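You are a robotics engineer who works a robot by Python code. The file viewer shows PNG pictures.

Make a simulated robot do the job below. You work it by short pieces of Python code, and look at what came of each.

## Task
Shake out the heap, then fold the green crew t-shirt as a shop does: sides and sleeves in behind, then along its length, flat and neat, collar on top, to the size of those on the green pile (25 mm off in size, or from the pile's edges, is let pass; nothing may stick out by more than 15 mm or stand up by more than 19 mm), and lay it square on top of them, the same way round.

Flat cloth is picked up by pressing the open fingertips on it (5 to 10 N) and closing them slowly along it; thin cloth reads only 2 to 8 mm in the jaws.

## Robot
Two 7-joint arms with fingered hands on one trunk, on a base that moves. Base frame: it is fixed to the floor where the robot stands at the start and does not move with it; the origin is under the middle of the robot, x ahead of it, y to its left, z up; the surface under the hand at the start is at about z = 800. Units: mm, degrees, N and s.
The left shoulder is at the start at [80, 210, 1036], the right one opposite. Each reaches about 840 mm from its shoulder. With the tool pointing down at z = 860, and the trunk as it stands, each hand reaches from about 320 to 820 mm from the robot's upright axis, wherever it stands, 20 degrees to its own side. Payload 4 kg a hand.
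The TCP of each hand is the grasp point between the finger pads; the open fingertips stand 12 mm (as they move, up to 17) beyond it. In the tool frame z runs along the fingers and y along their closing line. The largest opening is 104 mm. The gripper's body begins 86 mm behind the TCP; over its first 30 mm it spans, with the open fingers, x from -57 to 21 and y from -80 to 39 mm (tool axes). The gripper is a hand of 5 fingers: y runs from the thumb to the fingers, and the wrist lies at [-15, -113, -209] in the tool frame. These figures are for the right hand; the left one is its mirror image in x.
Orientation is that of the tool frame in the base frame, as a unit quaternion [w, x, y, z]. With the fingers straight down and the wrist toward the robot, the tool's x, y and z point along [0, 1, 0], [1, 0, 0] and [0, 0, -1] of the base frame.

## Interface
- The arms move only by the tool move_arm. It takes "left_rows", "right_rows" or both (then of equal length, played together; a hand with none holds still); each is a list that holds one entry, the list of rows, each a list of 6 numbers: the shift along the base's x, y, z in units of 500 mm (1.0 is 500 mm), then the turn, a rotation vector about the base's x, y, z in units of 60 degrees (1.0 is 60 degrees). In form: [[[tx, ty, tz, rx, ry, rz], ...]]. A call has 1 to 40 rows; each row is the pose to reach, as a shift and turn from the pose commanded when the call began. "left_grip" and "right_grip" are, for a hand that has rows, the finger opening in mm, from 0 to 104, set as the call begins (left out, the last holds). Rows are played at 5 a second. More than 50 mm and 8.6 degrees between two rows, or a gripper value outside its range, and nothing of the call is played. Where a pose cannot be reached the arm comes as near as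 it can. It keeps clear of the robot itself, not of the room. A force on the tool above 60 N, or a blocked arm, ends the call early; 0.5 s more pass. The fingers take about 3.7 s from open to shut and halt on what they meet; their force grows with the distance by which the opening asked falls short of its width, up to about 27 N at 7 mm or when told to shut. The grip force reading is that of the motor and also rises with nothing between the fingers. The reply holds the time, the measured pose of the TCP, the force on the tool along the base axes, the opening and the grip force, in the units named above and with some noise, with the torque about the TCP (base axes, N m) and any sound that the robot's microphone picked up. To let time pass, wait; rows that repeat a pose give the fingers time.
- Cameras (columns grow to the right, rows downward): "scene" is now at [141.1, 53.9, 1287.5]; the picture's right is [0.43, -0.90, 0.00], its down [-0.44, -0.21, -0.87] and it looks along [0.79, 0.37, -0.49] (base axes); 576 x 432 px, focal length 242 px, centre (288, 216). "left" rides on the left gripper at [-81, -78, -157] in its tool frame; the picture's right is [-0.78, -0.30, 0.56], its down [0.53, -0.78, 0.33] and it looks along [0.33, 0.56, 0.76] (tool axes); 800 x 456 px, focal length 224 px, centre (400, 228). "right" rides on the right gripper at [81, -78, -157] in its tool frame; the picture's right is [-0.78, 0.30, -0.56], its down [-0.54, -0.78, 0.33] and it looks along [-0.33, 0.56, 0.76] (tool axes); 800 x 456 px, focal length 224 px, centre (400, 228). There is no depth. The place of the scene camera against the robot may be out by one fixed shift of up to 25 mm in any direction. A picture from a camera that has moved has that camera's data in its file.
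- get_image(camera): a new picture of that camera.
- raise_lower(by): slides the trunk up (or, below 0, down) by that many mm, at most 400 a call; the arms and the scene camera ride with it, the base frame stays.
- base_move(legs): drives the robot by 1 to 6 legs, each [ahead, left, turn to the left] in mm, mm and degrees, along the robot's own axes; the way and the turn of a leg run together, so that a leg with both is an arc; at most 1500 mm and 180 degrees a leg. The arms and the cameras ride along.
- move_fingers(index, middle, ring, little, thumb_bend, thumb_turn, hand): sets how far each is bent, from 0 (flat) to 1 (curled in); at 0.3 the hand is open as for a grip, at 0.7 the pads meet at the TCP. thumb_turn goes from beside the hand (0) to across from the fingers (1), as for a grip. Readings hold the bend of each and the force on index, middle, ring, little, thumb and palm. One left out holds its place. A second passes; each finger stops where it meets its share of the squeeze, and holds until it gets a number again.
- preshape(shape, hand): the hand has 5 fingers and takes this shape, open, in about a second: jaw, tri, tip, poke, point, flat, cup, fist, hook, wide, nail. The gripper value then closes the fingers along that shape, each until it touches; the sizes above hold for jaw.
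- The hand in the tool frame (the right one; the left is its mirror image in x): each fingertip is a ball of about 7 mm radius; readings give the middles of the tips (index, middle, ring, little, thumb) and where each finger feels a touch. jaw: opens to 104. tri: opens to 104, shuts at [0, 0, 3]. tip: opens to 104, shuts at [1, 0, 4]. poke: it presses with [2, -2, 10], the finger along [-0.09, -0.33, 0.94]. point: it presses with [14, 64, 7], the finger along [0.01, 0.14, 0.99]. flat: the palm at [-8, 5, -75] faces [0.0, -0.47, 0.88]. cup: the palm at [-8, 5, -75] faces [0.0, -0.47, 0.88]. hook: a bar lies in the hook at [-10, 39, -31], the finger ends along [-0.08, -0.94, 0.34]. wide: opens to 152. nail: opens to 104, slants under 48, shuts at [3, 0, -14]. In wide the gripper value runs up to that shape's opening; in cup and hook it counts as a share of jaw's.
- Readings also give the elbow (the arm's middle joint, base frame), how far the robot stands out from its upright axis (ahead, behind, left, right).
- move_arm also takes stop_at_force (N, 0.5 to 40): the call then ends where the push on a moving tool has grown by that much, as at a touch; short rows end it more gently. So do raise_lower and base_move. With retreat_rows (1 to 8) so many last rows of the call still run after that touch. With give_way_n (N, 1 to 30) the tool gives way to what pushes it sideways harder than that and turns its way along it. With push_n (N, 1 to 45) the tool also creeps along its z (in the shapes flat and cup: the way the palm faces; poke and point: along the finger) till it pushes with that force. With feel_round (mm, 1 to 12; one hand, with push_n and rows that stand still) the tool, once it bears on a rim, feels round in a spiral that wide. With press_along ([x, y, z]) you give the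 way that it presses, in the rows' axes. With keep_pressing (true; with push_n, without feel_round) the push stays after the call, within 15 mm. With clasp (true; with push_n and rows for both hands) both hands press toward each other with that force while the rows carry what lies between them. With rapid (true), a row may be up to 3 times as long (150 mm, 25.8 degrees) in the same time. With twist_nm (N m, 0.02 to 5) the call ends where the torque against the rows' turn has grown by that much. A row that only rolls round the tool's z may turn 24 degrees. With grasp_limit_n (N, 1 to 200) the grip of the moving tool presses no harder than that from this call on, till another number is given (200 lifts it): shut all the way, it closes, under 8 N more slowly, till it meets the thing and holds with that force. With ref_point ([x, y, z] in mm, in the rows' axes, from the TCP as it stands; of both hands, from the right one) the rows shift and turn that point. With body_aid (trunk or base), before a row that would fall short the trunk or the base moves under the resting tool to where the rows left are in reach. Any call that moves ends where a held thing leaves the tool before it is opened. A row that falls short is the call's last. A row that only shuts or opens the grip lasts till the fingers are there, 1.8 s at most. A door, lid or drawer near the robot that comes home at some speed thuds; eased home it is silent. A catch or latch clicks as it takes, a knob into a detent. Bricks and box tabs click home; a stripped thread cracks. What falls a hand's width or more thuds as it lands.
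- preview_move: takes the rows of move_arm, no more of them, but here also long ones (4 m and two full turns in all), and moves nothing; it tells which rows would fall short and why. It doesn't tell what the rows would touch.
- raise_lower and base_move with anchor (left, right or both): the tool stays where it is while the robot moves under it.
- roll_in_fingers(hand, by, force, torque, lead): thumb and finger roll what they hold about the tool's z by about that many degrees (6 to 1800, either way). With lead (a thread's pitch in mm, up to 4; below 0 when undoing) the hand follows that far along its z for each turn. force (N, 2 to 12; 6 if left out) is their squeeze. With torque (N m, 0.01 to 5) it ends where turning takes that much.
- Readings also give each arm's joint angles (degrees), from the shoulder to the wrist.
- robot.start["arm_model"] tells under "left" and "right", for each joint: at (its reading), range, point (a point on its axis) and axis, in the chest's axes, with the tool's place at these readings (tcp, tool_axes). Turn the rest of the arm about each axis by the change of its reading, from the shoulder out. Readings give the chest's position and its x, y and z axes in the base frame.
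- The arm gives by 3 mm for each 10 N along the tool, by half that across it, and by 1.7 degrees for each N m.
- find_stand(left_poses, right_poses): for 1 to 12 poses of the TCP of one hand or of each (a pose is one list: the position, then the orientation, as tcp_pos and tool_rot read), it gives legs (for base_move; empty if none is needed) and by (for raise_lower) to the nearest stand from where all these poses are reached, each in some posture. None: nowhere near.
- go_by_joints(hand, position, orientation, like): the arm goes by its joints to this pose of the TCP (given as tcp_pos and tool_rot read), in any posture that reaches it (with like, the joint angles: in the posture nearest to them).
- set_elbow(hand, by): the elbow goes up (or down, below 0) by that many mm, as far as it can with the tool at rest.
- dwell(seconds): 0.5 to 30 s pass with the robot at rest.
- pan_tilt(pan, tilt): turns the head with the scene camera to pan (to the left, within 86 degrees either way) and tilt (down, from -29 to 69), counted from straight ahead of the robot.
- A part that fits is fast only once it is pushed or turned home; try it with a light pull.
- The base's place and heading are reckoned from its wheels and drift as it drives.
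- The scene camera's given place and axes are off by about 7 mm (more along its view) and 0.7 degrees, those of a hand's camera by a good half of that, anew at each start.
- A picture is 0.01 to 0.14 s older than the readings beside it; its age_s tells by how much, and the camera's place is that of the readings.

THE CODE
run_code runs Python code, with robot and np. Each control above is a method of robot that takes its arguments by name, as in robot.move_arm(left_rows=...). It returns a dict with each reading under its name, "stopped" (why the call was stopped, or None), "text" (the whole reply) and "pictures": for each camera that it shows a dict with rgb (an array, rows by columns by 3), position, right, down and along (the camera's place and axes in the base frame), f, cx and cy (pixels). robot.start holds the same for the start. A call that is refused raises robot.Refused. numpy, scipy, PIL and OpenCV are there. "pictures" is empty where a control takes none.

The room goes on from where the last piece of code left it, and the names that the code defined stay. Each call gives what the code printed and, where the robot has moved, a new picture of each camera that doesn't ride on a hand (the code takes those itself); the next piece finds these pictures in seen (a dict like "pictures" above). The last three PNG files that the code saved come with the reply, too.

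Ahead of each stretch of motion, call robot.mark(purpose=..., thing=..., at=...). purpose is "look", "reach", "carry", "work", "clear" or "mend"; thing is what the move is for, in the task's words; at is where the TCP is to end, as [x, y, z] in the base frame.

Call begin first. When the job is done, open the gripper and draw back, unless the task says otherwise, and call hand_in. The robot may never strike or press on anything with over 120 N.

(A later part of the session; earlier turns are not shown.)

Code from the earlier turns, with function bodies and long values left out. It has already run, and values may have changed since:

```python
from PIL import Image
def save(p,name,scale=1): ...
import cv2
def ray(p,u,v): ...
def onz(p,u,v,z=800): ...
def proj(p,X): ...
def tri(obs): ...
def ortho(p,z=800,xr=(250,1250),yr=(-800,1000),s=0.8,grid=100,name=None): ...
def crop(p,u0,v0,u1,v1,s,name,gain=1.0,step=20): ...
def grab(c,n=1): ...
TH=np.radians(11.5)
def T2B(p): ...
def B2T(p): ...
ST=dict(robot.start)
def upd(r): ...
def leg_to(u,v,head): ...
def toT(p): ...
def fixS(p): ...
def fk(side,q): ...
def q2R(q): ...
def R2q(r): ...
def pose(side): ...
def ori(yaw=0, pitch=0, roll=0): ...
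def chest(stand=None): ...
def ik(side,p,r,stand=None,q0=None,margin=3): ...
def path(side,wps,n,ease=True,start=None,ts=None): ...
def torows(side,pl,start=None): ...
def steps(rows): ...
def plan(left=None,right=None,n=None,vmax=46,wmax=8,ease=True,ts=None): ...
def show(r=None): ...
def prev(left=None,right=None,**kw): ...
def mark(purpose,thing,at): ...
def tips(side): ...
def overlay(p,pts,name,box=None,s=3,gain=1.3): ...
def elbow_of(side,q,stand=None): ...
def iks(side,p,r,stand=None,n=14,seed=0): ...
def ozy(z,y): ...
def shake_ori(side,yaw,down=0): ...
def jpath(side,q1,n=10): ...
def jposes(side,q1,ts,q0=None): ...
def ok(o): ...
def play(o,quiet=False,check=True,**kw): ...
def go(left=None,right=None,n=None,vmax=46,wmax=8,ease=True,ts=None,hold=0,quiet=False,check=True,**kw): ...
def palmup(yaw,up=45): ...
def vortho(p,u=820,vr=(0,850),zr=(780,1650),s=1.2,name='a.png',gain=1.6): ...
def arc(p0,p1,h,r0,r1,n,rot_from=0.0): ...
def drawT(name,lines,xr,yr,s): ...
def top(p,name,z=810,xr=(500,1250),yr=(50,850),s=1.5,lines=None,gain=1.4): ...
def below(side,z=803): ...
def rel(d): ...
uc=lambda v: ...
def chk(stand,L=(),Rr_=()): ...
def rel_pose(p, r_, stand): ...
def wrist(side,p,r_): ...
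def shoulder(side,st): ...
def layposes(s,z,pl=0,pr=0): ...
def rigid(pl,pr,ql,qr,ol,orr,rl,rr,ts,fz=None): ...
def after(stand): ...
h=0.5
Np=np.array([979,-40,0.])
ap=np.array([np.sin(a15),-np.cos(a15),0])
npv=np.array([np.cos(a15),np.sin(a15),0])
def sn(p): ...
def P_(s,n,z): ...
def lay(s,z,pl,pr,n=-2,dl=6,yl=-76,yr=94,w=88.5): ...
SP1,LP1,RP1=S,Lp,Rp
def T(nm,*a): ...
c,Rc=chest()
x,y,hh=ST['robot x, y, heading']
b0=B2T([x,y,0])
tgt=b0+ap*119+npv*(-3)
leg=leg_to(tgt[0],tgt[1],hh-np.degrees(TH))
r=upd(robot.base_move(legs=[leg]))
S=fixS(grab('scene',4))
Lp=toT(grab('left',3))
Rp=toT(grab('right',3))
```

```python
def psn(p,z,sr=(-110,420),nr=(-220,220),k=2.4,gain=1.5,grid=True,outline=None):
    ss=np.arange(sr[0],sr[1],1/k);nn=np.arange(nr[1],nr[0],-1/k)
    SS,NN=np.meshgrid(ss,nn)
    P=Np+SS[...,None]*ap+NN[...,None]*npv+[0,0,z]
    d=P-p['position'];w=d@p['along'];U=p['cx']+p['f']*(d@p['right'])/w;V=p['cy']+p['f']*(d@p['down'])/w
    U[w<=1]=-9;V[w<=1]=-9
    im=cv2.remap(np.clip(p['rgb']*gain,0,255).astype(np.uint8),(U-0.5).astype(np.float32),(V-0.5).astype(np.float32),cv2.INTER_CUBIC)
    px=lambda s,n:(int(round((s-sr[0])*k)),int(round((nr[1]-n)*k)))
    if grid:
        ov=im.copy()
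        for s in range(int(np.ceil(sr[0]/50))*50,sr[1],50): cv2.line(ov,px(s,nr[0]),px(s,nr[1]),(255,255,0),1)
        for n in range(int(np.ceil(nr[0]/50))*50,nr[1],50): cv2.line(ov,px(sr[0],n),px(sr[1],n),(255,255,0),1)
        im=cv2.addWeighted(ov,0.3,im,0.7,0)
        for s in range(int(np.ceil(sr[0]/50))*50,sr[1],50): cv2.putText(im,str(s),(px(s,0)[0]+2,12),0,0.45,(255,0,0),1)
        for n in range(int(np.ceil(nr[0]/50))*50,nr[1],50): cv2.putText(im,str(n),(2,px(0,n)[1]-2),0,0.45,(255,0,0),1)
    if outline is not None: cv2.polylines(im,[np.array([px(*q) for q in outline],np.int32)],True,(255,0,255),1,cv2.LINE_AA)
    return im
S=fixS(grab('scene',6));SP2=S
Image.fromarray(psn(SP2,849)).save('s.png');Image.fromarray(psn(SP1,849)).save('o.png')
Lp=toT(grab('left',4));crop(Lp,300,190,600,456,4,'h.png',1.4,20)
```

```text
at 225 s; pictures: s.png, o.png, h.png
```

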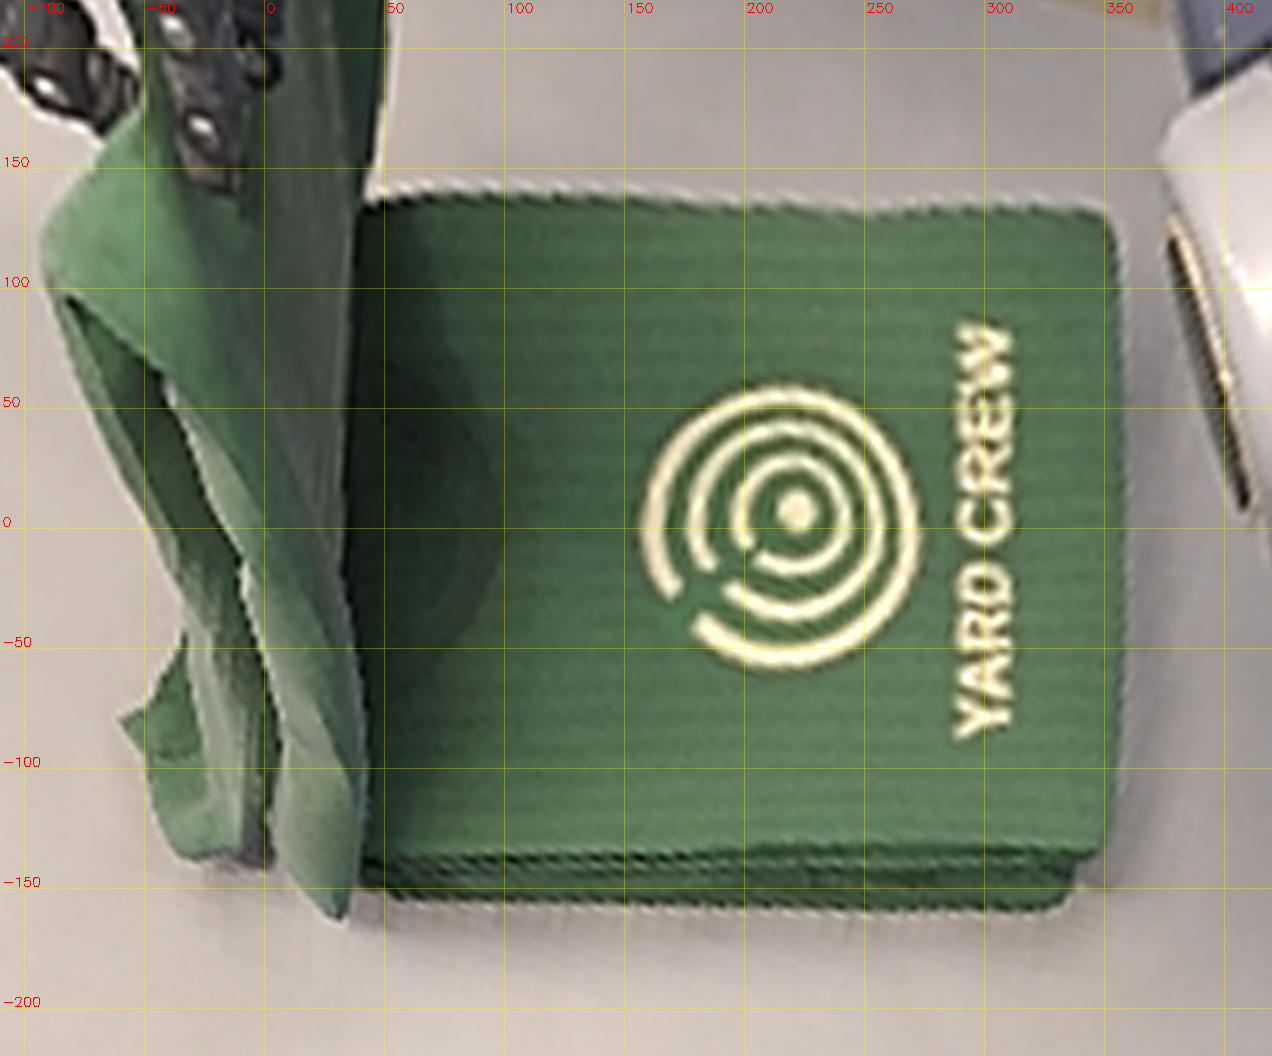

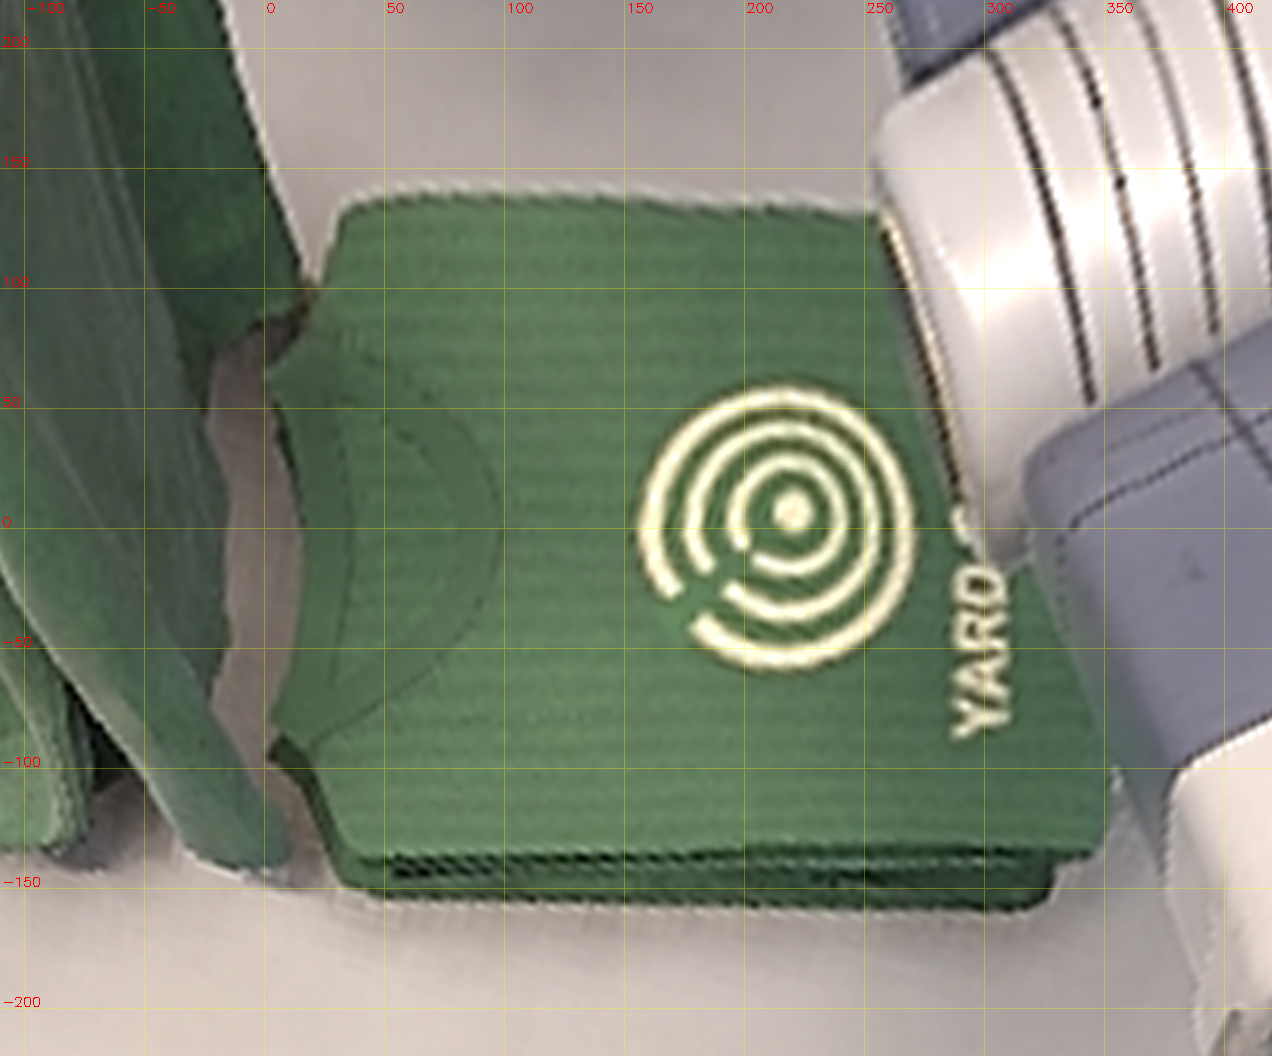

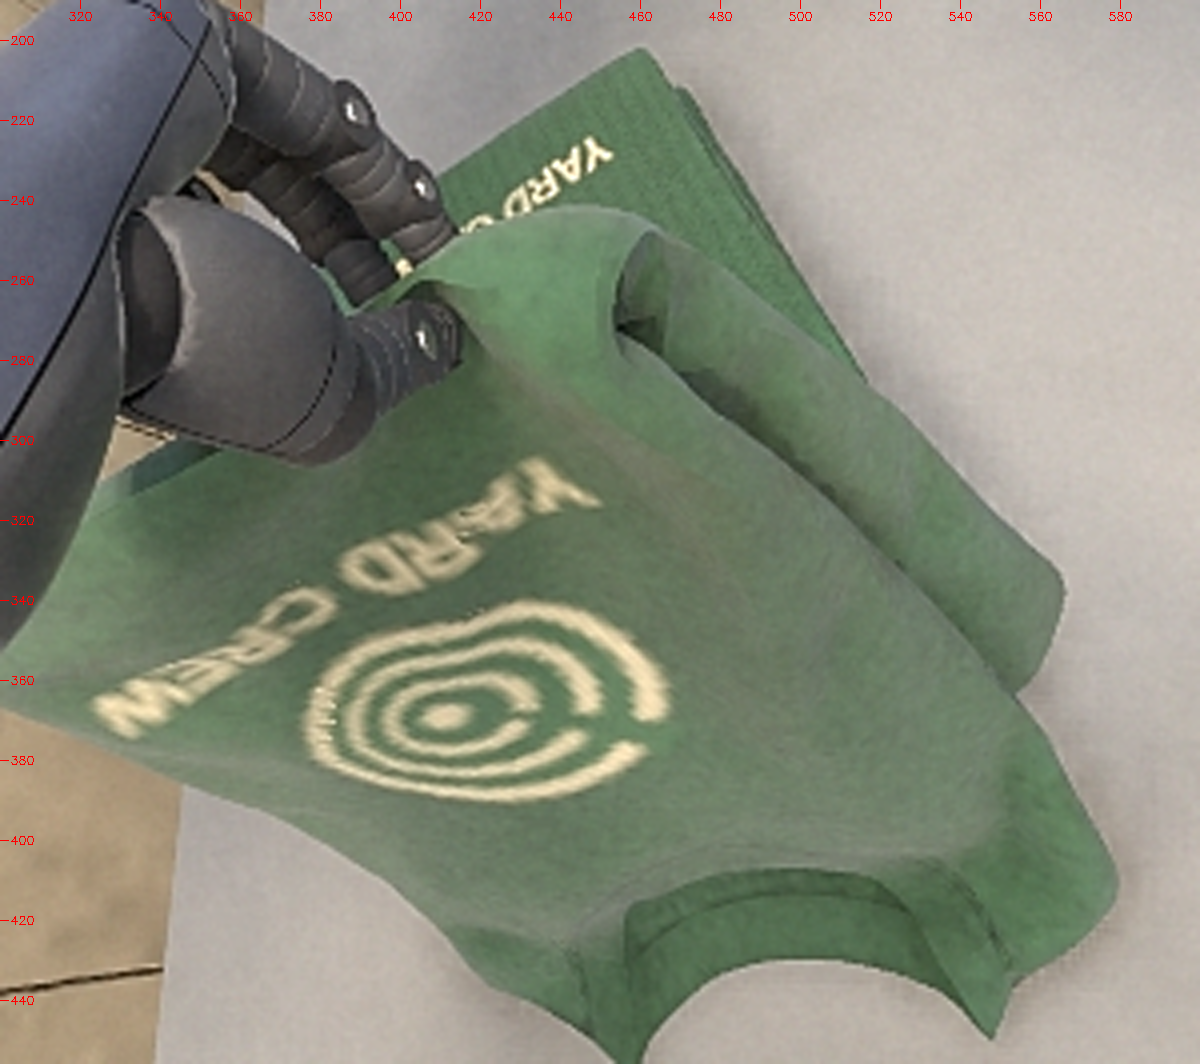

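```python
OUT=[(2,-83),(17,-50),(17,0),(12,35),(2,64),(18,85),(33,135),(70,140),(250,132),(345,133),(356,122),(359,0),(351,-125),(345,-136),(230,-133),(45,-138),(36,-133),(19,-100)]
crop(S,135,220,205,295,10,'s.png',1.5,10)
T('hem near',(S,185.3,283.5),(Lp,566,336));T('neck near',(S,147.3,264.3),(Lp,548,449.5));T('sh near',(S,158,281.5),(Lp,579.5,412))
T('pile Yfoot',(S,281,226.5),(Lp,448,224.5));T('pile corner',(S,300,240),(Lp,460.5,201.5))
for nm,(u,v) in dict(neckfar=(458,458),shfar=(422,436),necknear=(548,449.5),shnear=(579.5,412)).items(): print(nm,sn(onz(Lp,u,v,808)))
print(sn(S['position']),sn(Lp['position']))
```

```text
hem near [  32.6 -161.6  855.2] [1.6 1.6]
neck near [-66.2 -68.6 836.5] [2.5 2.5]
sh near [ -42.2 -123.8  831.2] [2.7 2.7]
pile Yfoot [306.4 -87.6 869.2] [1.6 1.6]
pile corner [ 345.4 -139.4  865.7] [0.9 0.9]
neckfar [-55.1  73.7 808. ]
shfar [-18.9 131.5 808. ]
necknear [-67.4 -60.1 808. ]
shnear [ -41.4 -119.5  808. ]
[ 224.5 -411.1 1464.4] [ -33.  -166.3 1254.1]
at 225 s; pictures: s.png
```

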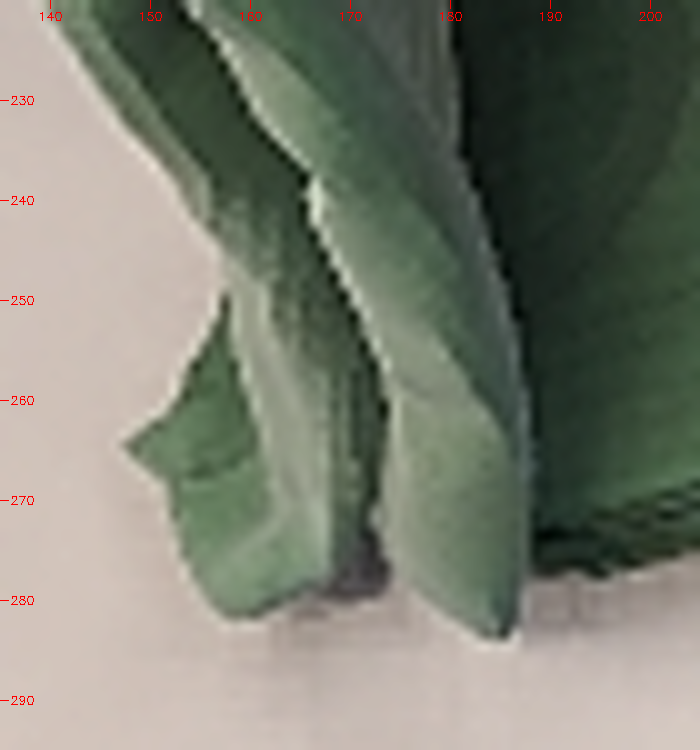

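```python
def lay2(s,z,pl,pr,n=0,dl=-8,dz=0,yl=-78,yr=93,w=88.5):
    return (P_(s+dl/2,n-w,z+dz/2),ori(yl,pl)),(P_(s-dl/2,n+w,z-dz/2),ori(yr,pr))
K=[lay2(120,1106,6,12,n=4,dl=-2,dz=-10),lay2(175,1078,2,14,n=4,dl=-6,dz=-9),lay2(235,1020,-3,17,n=3,dl=-8,dz=-6),lay2(285,955,-8,21,n=1,dl=-8,dz=-3),lay2(312,915,-11,24,n=0,dl=-8,dz=-1)]
L=[k[0] for k in K];Rr=[k[1] for k in K]
mark('carry','green crew t-shirt',L[-1][0])
r=go(L,Rr,vmax=22,hold=1)
print(sn(pose('left')[0]),sn(pose('right')[0]))
S=fixS(grab('scene',4));Lp=toT(grab('left',3)); Rp=toT(grab('right',3))
Image.fromarray(psn(S,860,outline=OUT)).save('s.png')
Image.fromarray(np.clip(np.vstack([Lp['rgb'],Rp['rgb']])*1.3,0,255).astype(np.uint8)).resize((1200,1368),Image.BICUBIC).save('h.png')
```

```text
t 229.8 stopped None
left [ 973.1 -358.7  914.6] z [-0.04, 0.18, -0.98] y [0.2, -0.96, -0.19] F [ 1.   1.1 -0.5] open 0.7 grip 27.4 ff [0.0, 0.0, 0.0, 0.0, 0.0, 0.1] q [-14.0, 66.0, -72.0, 55.0, 77.0, -70.0, -42.0]
right [1145.8 -321.8  915.2] z [-0.02, 0.4, -0.91] y [-0.05, 0.91, 0.4] F [-0.8  1.   2.4] open 0.0 grip 27.2 ff [0.0, 0.0, 0.0, 0.0, 0.0, 0.0] q [28.0, 47.0, -13.0, 44.0, 70.0, -87.0, -88.0]
chest [ 507.5 -376.7 1261.1]
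["left joints allow a turn about the tool's z of: [40.0, -130.0]", "right joints allow a turn about the tool's z of: [140.0, -30.0]"]
[306.3 -88.2 914.6] [315.4  88.2 915.2]
at 232 s; pictures: scene, s.png, h.png
```

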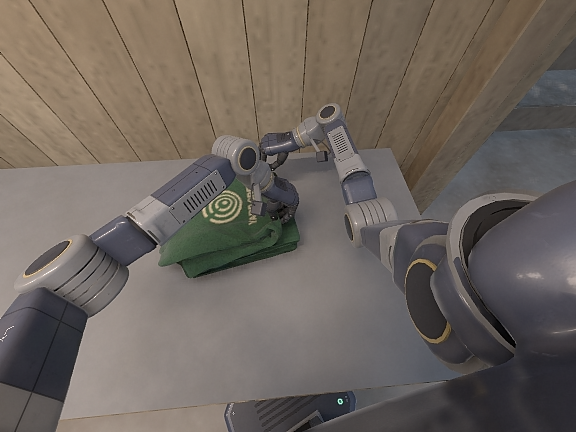

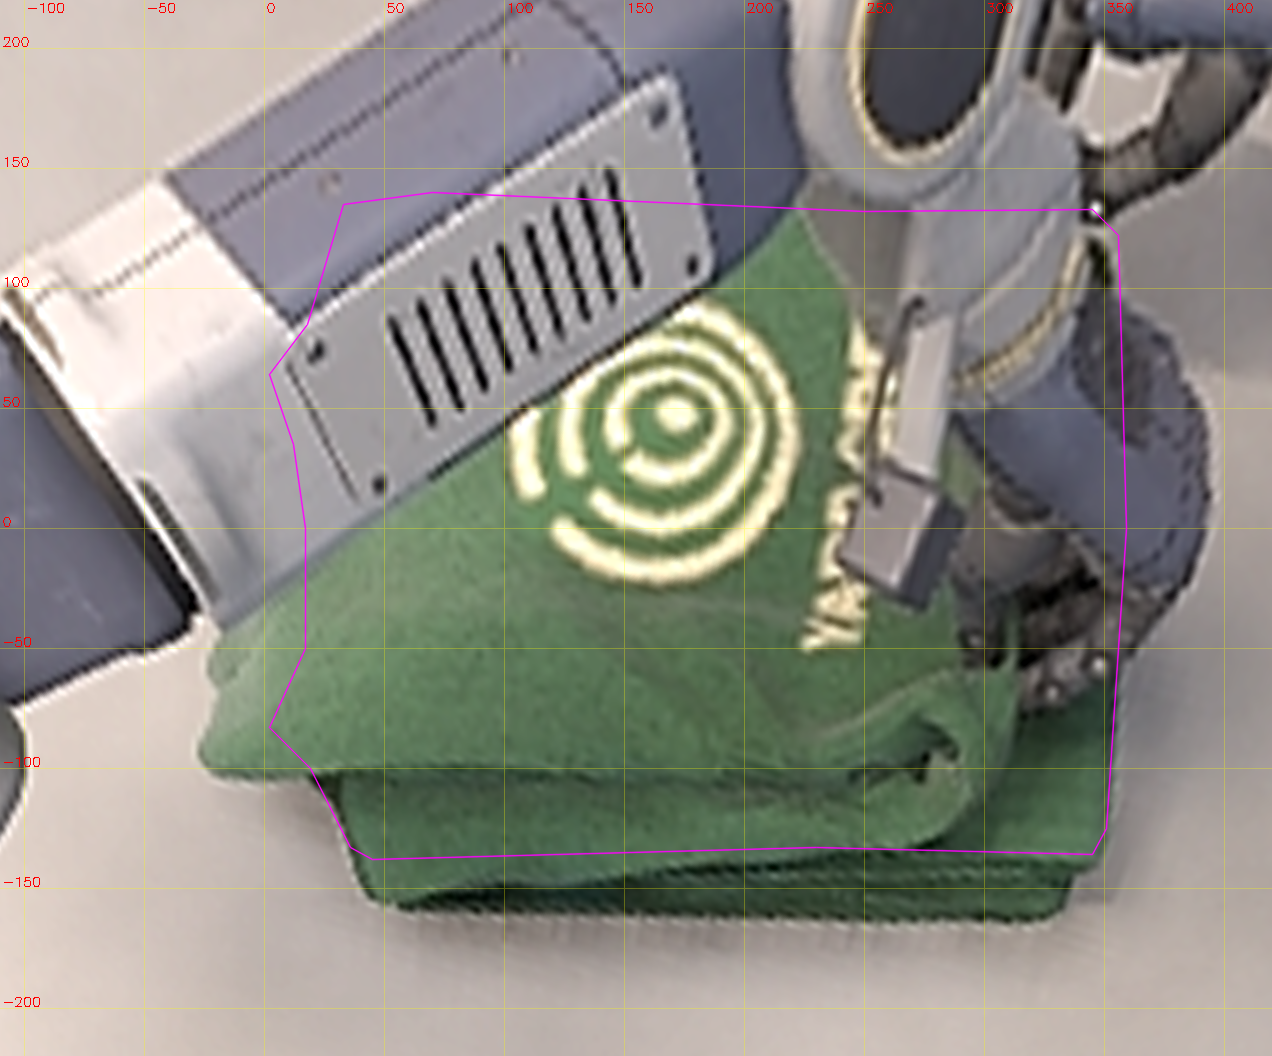

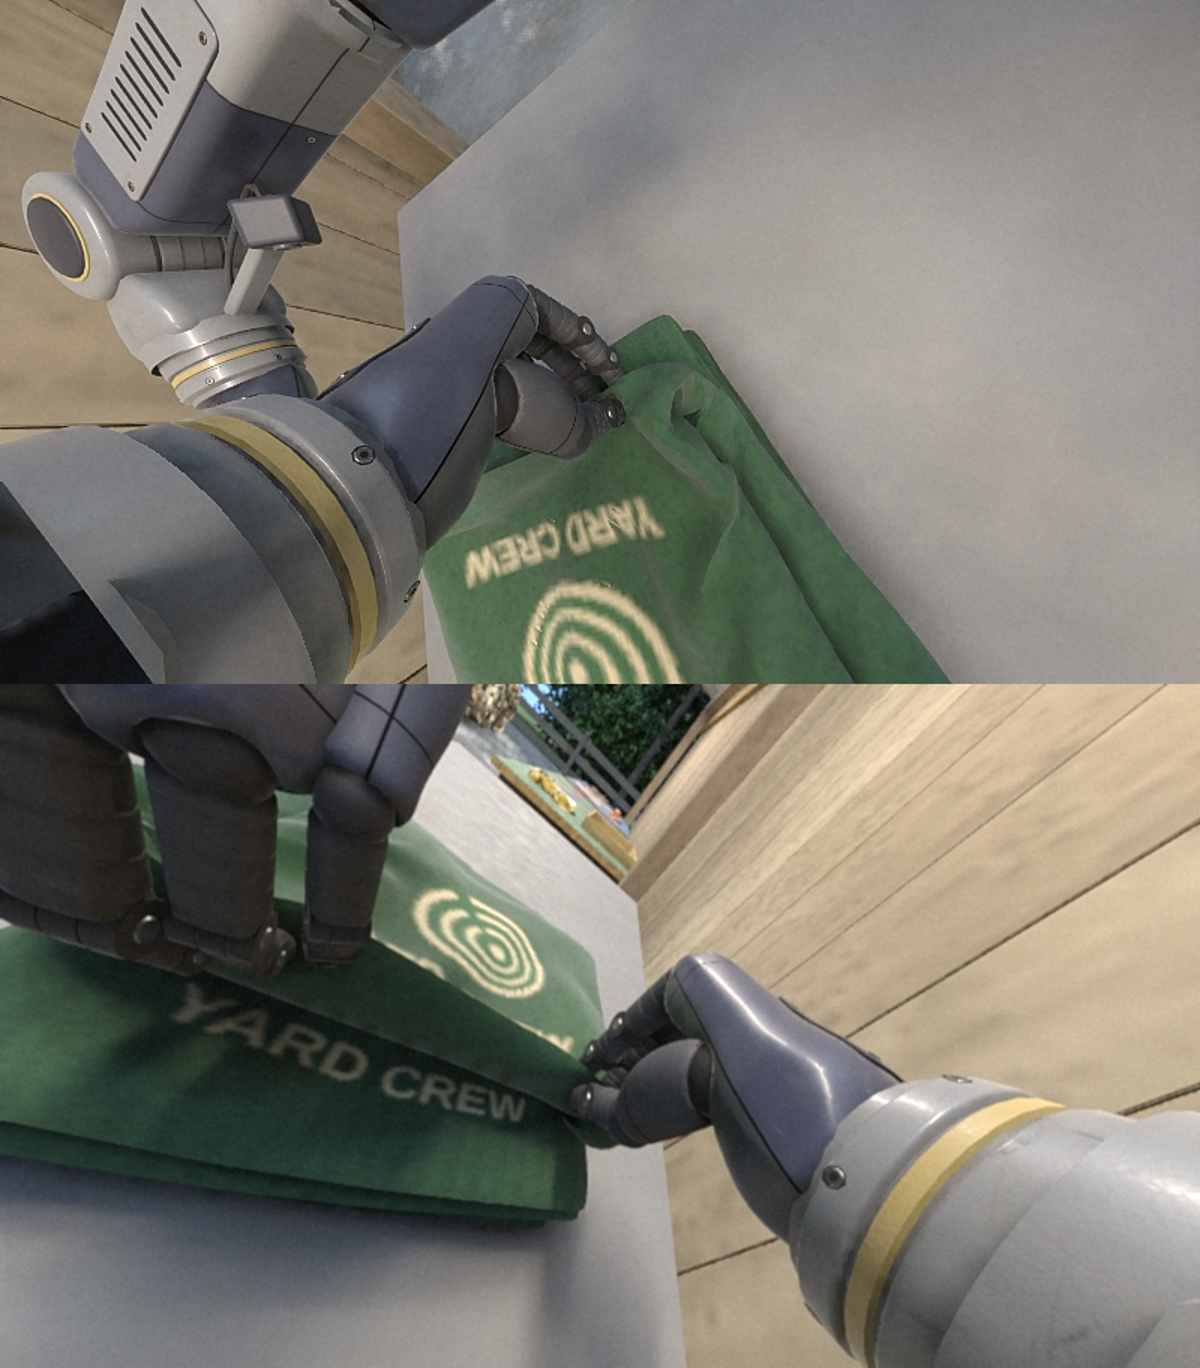

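```python
r=upd(robot.get_image(camera='scene'));show()
S=fixS(grab('scene',6));Lp=toT(grab('left',5)); Rp=toT(grab('right',5))
SP3,LP3,RP3=S,Lp,Rp
crop(S,150,175,310,290,8,'s.png',1.6,10)
crop(Lp,270,195,660,456,3.4,'h.png',1.7,20)
crop(Rp,80,30,440,320,3.4,'o.png',1.5,20)
```

```text
left [ 973.1 -358.7  914.6] z [-0.04, 0.18, -0.98] y [0.2, -0.96, -0.19] F [ 1.   1.1 -0.5] open 0.7 grip 27.4 ff [0.0, 0.0, 0.0, 0.0, 0.0, 0.1] q [-14.0, 66.0, -72.0, 55.0, 77.0, -70.0, -42.0]
right [1145.8 -321.8  915.2] z [-0.02, 0.4, -0.91] y [-0.05, 0.91, 0.4] F [-0.8  1.   2.4] open 0.0 grip 27.2 ff [0.0, 0.0, 0.0, 0.0, 0.0, 0.0] q [28.0, 47.0, -13.0, 44.0, 70.0, -87.0, -88.0]
chest [ 507.5 -376.7 1261.1]
at 232 s; pictures: s.png, h.png, o.png
```

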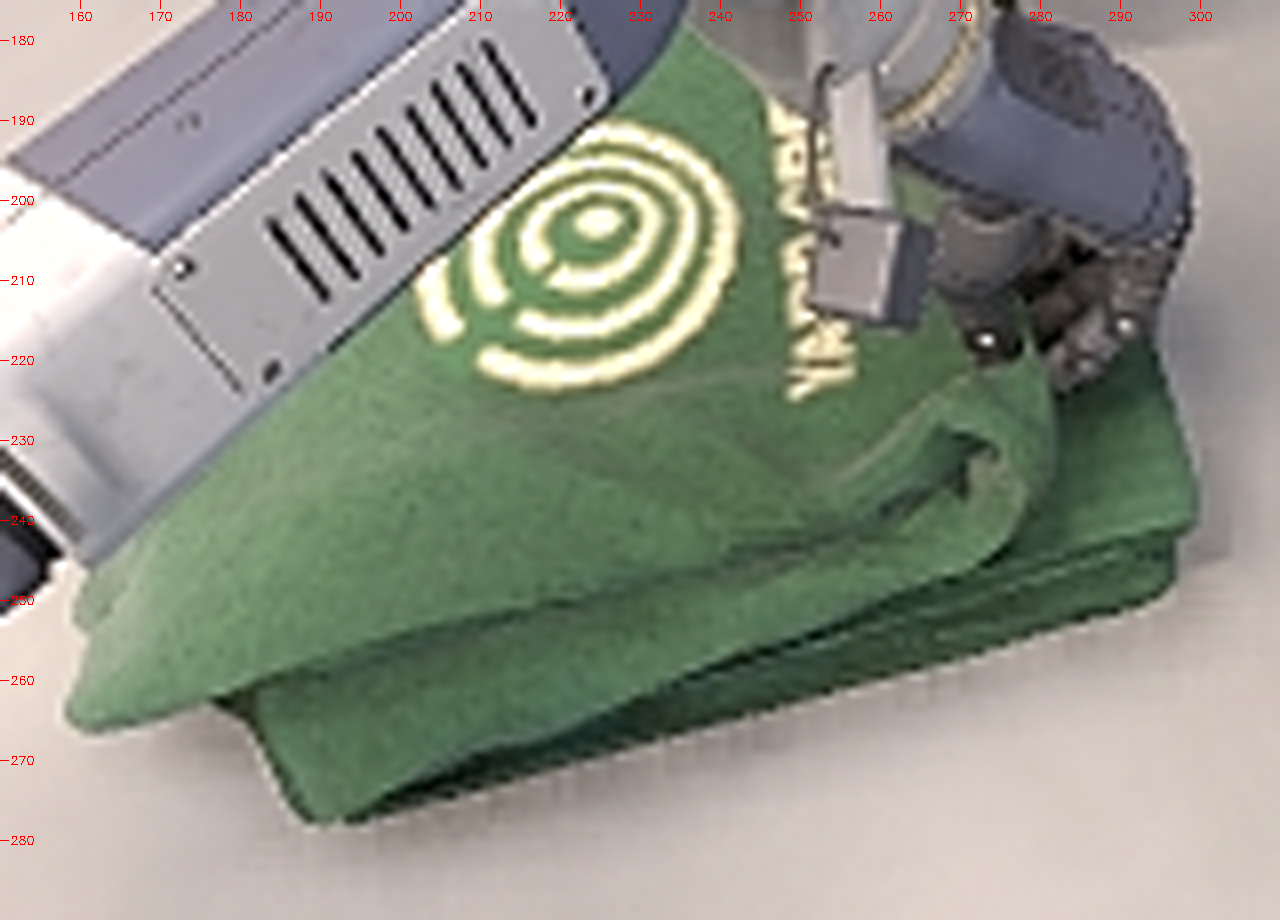

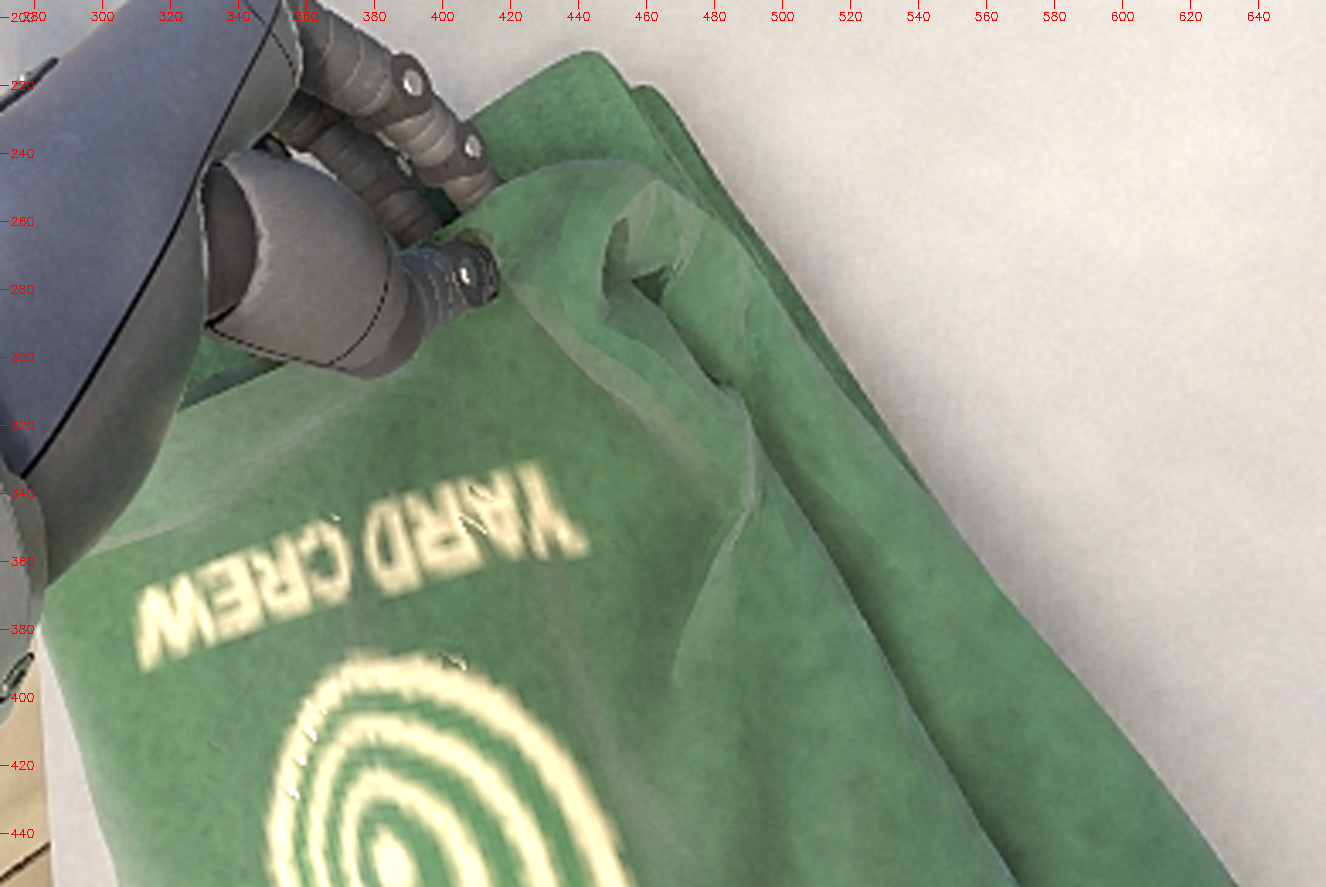

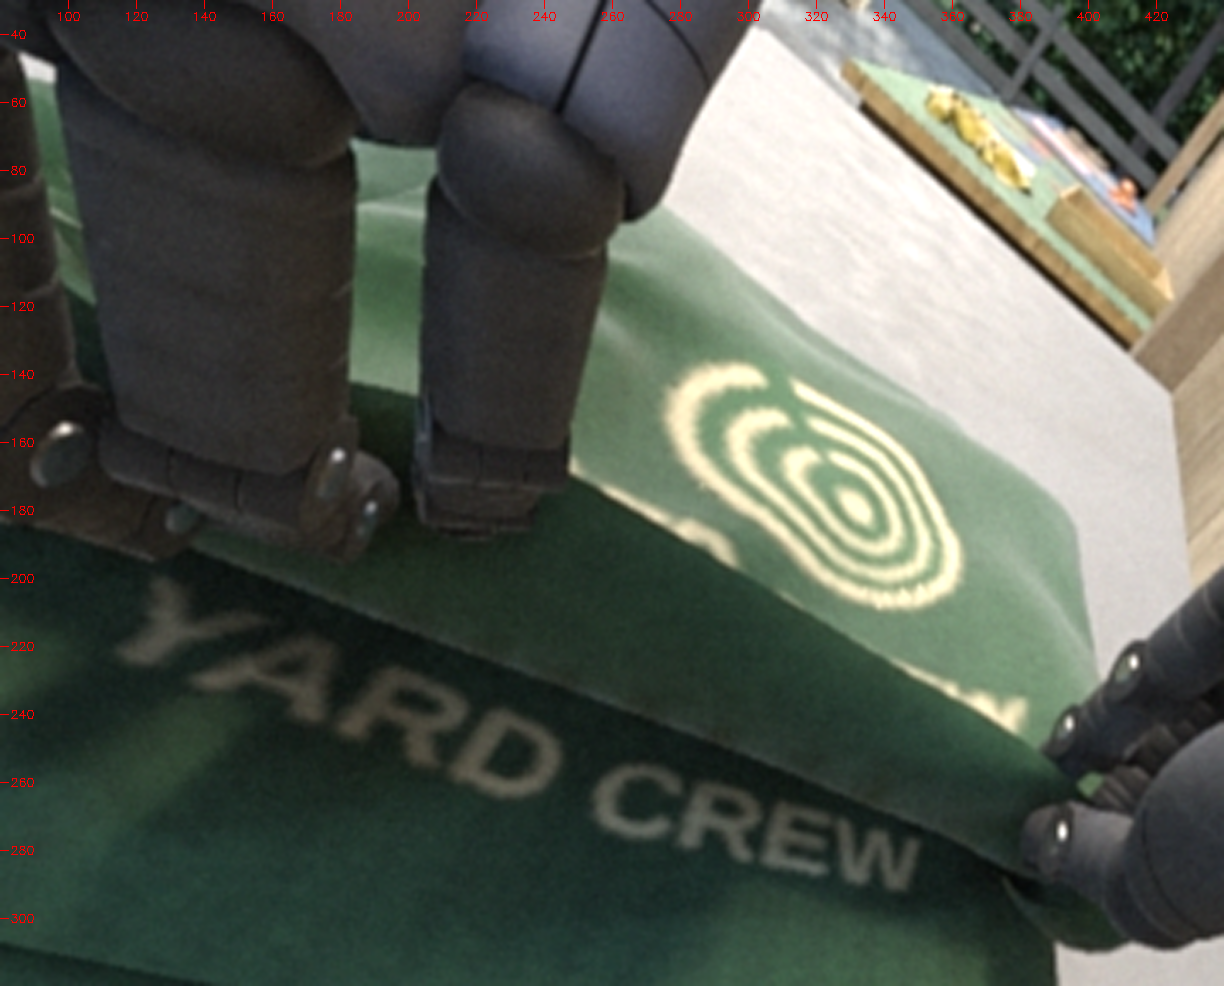

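```python
T('dot SL',(S,224.5,202.7),(Lp,384,448));T('dot SR',(S,224.5,202.7),(Rp,331,178));T('dot LR',(Lp,384,448),(Rp,331,178))
T('Ytip',(S,249,225),(Lp,442.5,357));T('W',(Lp,313,391),(Rp,381,238))
T('loop',(S,268,229),(Lp,449,277))
T('kink',(S,252,237),(Lp,491,343))
T('pile corner SL',(S,299.5,239.5),(Lp,445,210));T('pile W foot',(SP2,265.5,186),(Rp,346,292))
print(sn(Lp['position']),sn(Rp['position']))
Image.fromarray(psn(Lp,865,outline=OUT,gain=1.8)).save('h.png')
Image.fromarray(psn(Rp,865,outline=OUT,gain=1.6)).save('o.png')
```

```text
dot SL [165.5  88.3 811.1] [0.5 0.5]
dot SR [172.9  28.8 882.7] [3.5 3.5]
dot LR [189.1  21.5 886.8] [3.1 3.1]
Ytip [227.7 -63.  875.6] [6.1 6.1]
W [258.1  86.6 891.4] [3.1 3.1]
loop [ 267.6 -139.6  975.7] [4.6 4.6]
kink [ 227.3 -120.4  914.6] [4.8 4.8]
pile corner SL [ 343.9 -142.3  874.7] [0.6 0.6]
pile W foot [305.3  75.5 854.7] [3.3 3.3]
[ 255.6 -167.7 1082.7] [ 430.7  -19.2 1027.8]
at 232 s; pictures: h.png, o.png
```

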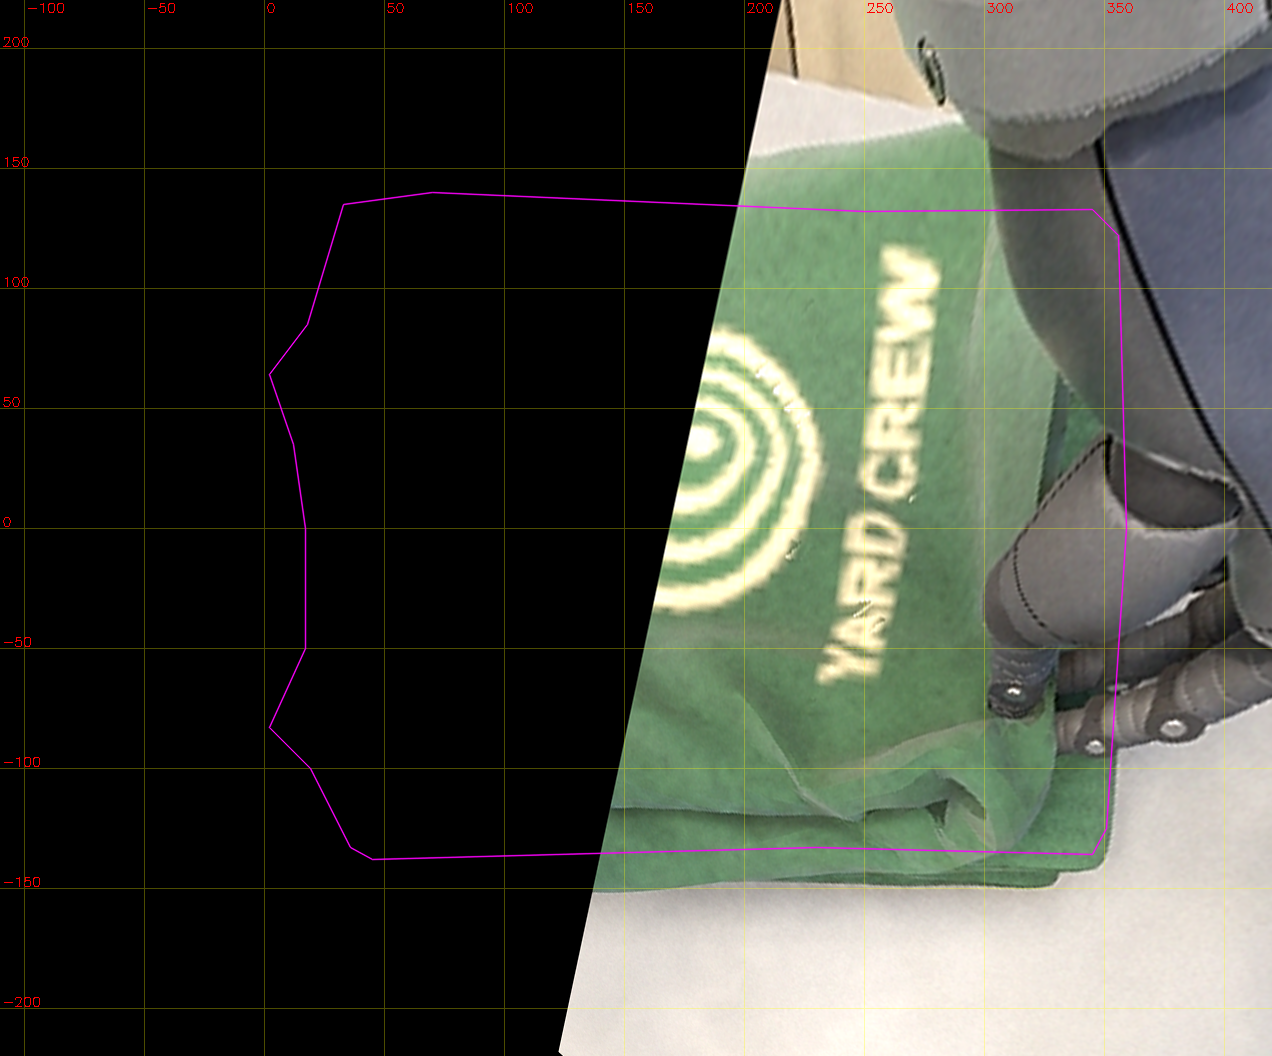

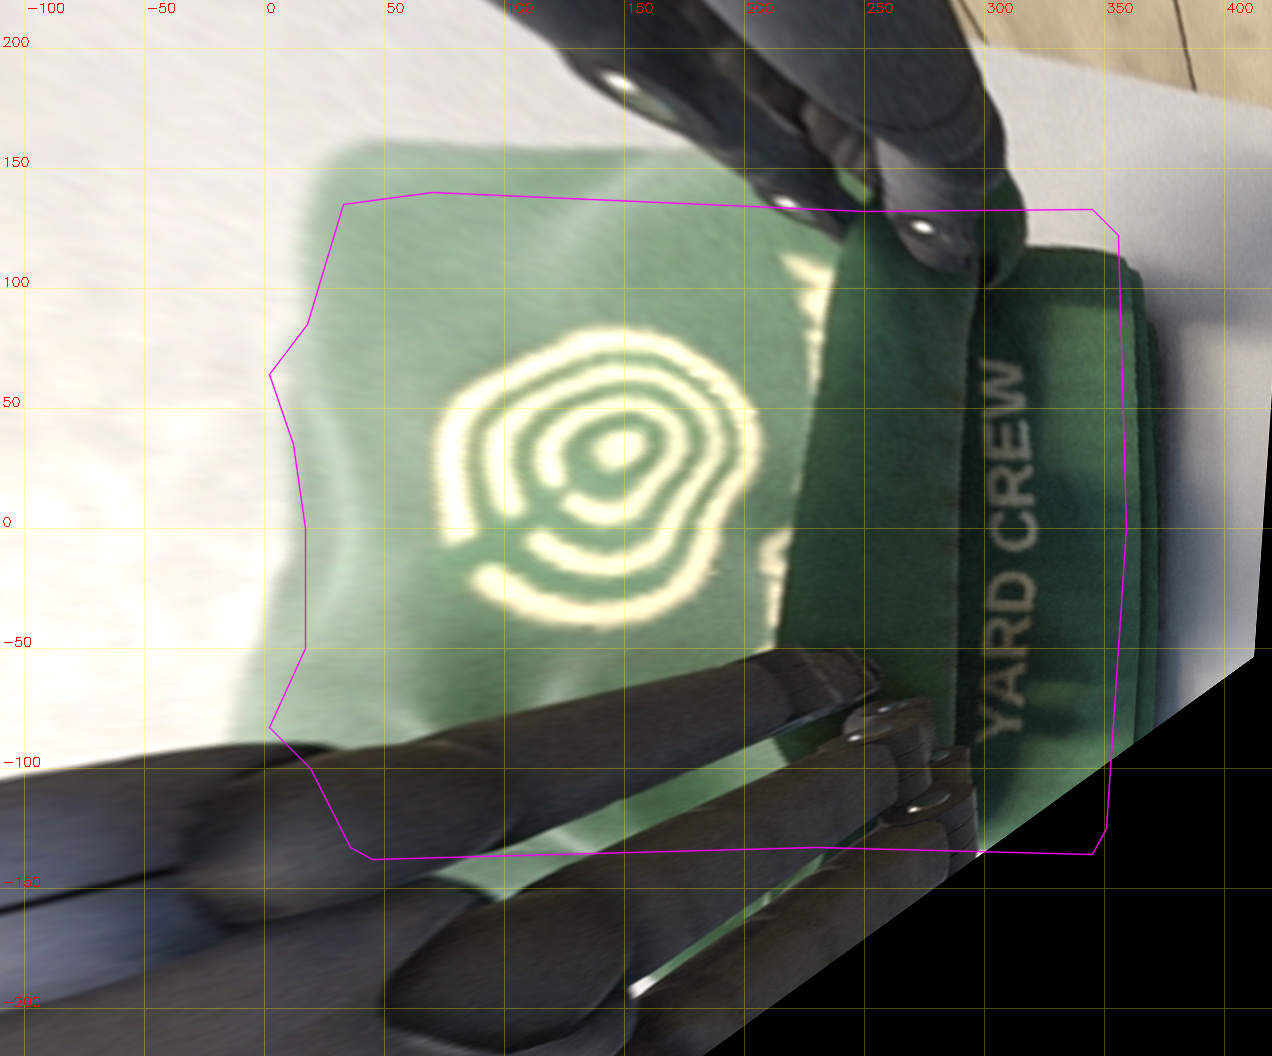

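```python
K=[lay2(331,899,-14,27,n=1,dl=-16,dz=0),lay2(345,885,-17,29,n=1,dl=-18,dz=0),lay2(352,876,-18,30,n=0,dl=-18,dz=0)]
L=[k[0] for k in K];Rr=[k[1] for k in K]
mark('carry','green crew t-shirt',L[-1][0])
r=go(L,Rr,vmax=12,hold=1)
print(sn(pose('left')[0]),sn(pose('right')[0]));print([sn(t) for t in tips('left')],[sn(t) for t in tips('right')])
S=fixS(grab('scene',4));Lp=toT(grab('left',3)); Rp=toT(grab('right',3))
Image.fromarray(psn(S,860,outline=OUT)).save('s.png')
Image.fromarray(np.clip(np.vstack([Lp['rgb'],Rp['rgb']])*1.4,0,255).astype(np.uint8)).resize((1200,1368),Image.BICUBIC).save('h.png')
```

```text
t 234.4 stopped None
left [ 981.8 -393.6  877.9] z [-0.07, 0.31, -0.95] y [0.2, -0.93, -0.31] F [1.4 2.4 3.8] open 0.2 grip 26.7 ff [0.1, 0.1, 0.1, 0.0, 0.1, 0.1] q [-29.0, 68.0, -72.0, 36.0, 76.0, -68.0, -43.0]
right [1157.5 -364.2  879.8] z [-0.02, 0.51, -0.86] y [-0.05, 0.86, 0.51] F [-2.6  5.7  8.3] open 0.0 grip 26.8 ff [0.0, 0.1, 0.1, 0.1, 0.1, 0.1] q [32.0, 51.0, -9.0, 24.0, 75.0, -89.0, -106.0]
chest [ 505.8 -376.5 1261.3]
["left joints allow a turn about the tool's z of: [20.0, -90.0]", "right joints allow a turn about the tool's z of: [130.0, -10.0]"]
[342.3 -88.8 877.9] [359.3  88.5 879.8]
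[array([ 347.9, -100. ,  872.2]), array([348.9, -76.4, 871.7]), array([347.2, -60.9, 876.5]), array([351.8, -46.4, 888. ]), array([332.2, -88.9, 878.1])] [array([350.9,  83.5, 877.5]), array([357. , 103.8, 877.5]), array([363.6, 116.5, 879.9]), array([372.5, 130.1, 891.1]), array([368.8,  85.1, 870.5])]
at 237 s; pictures: scene, s.png, h.png
```

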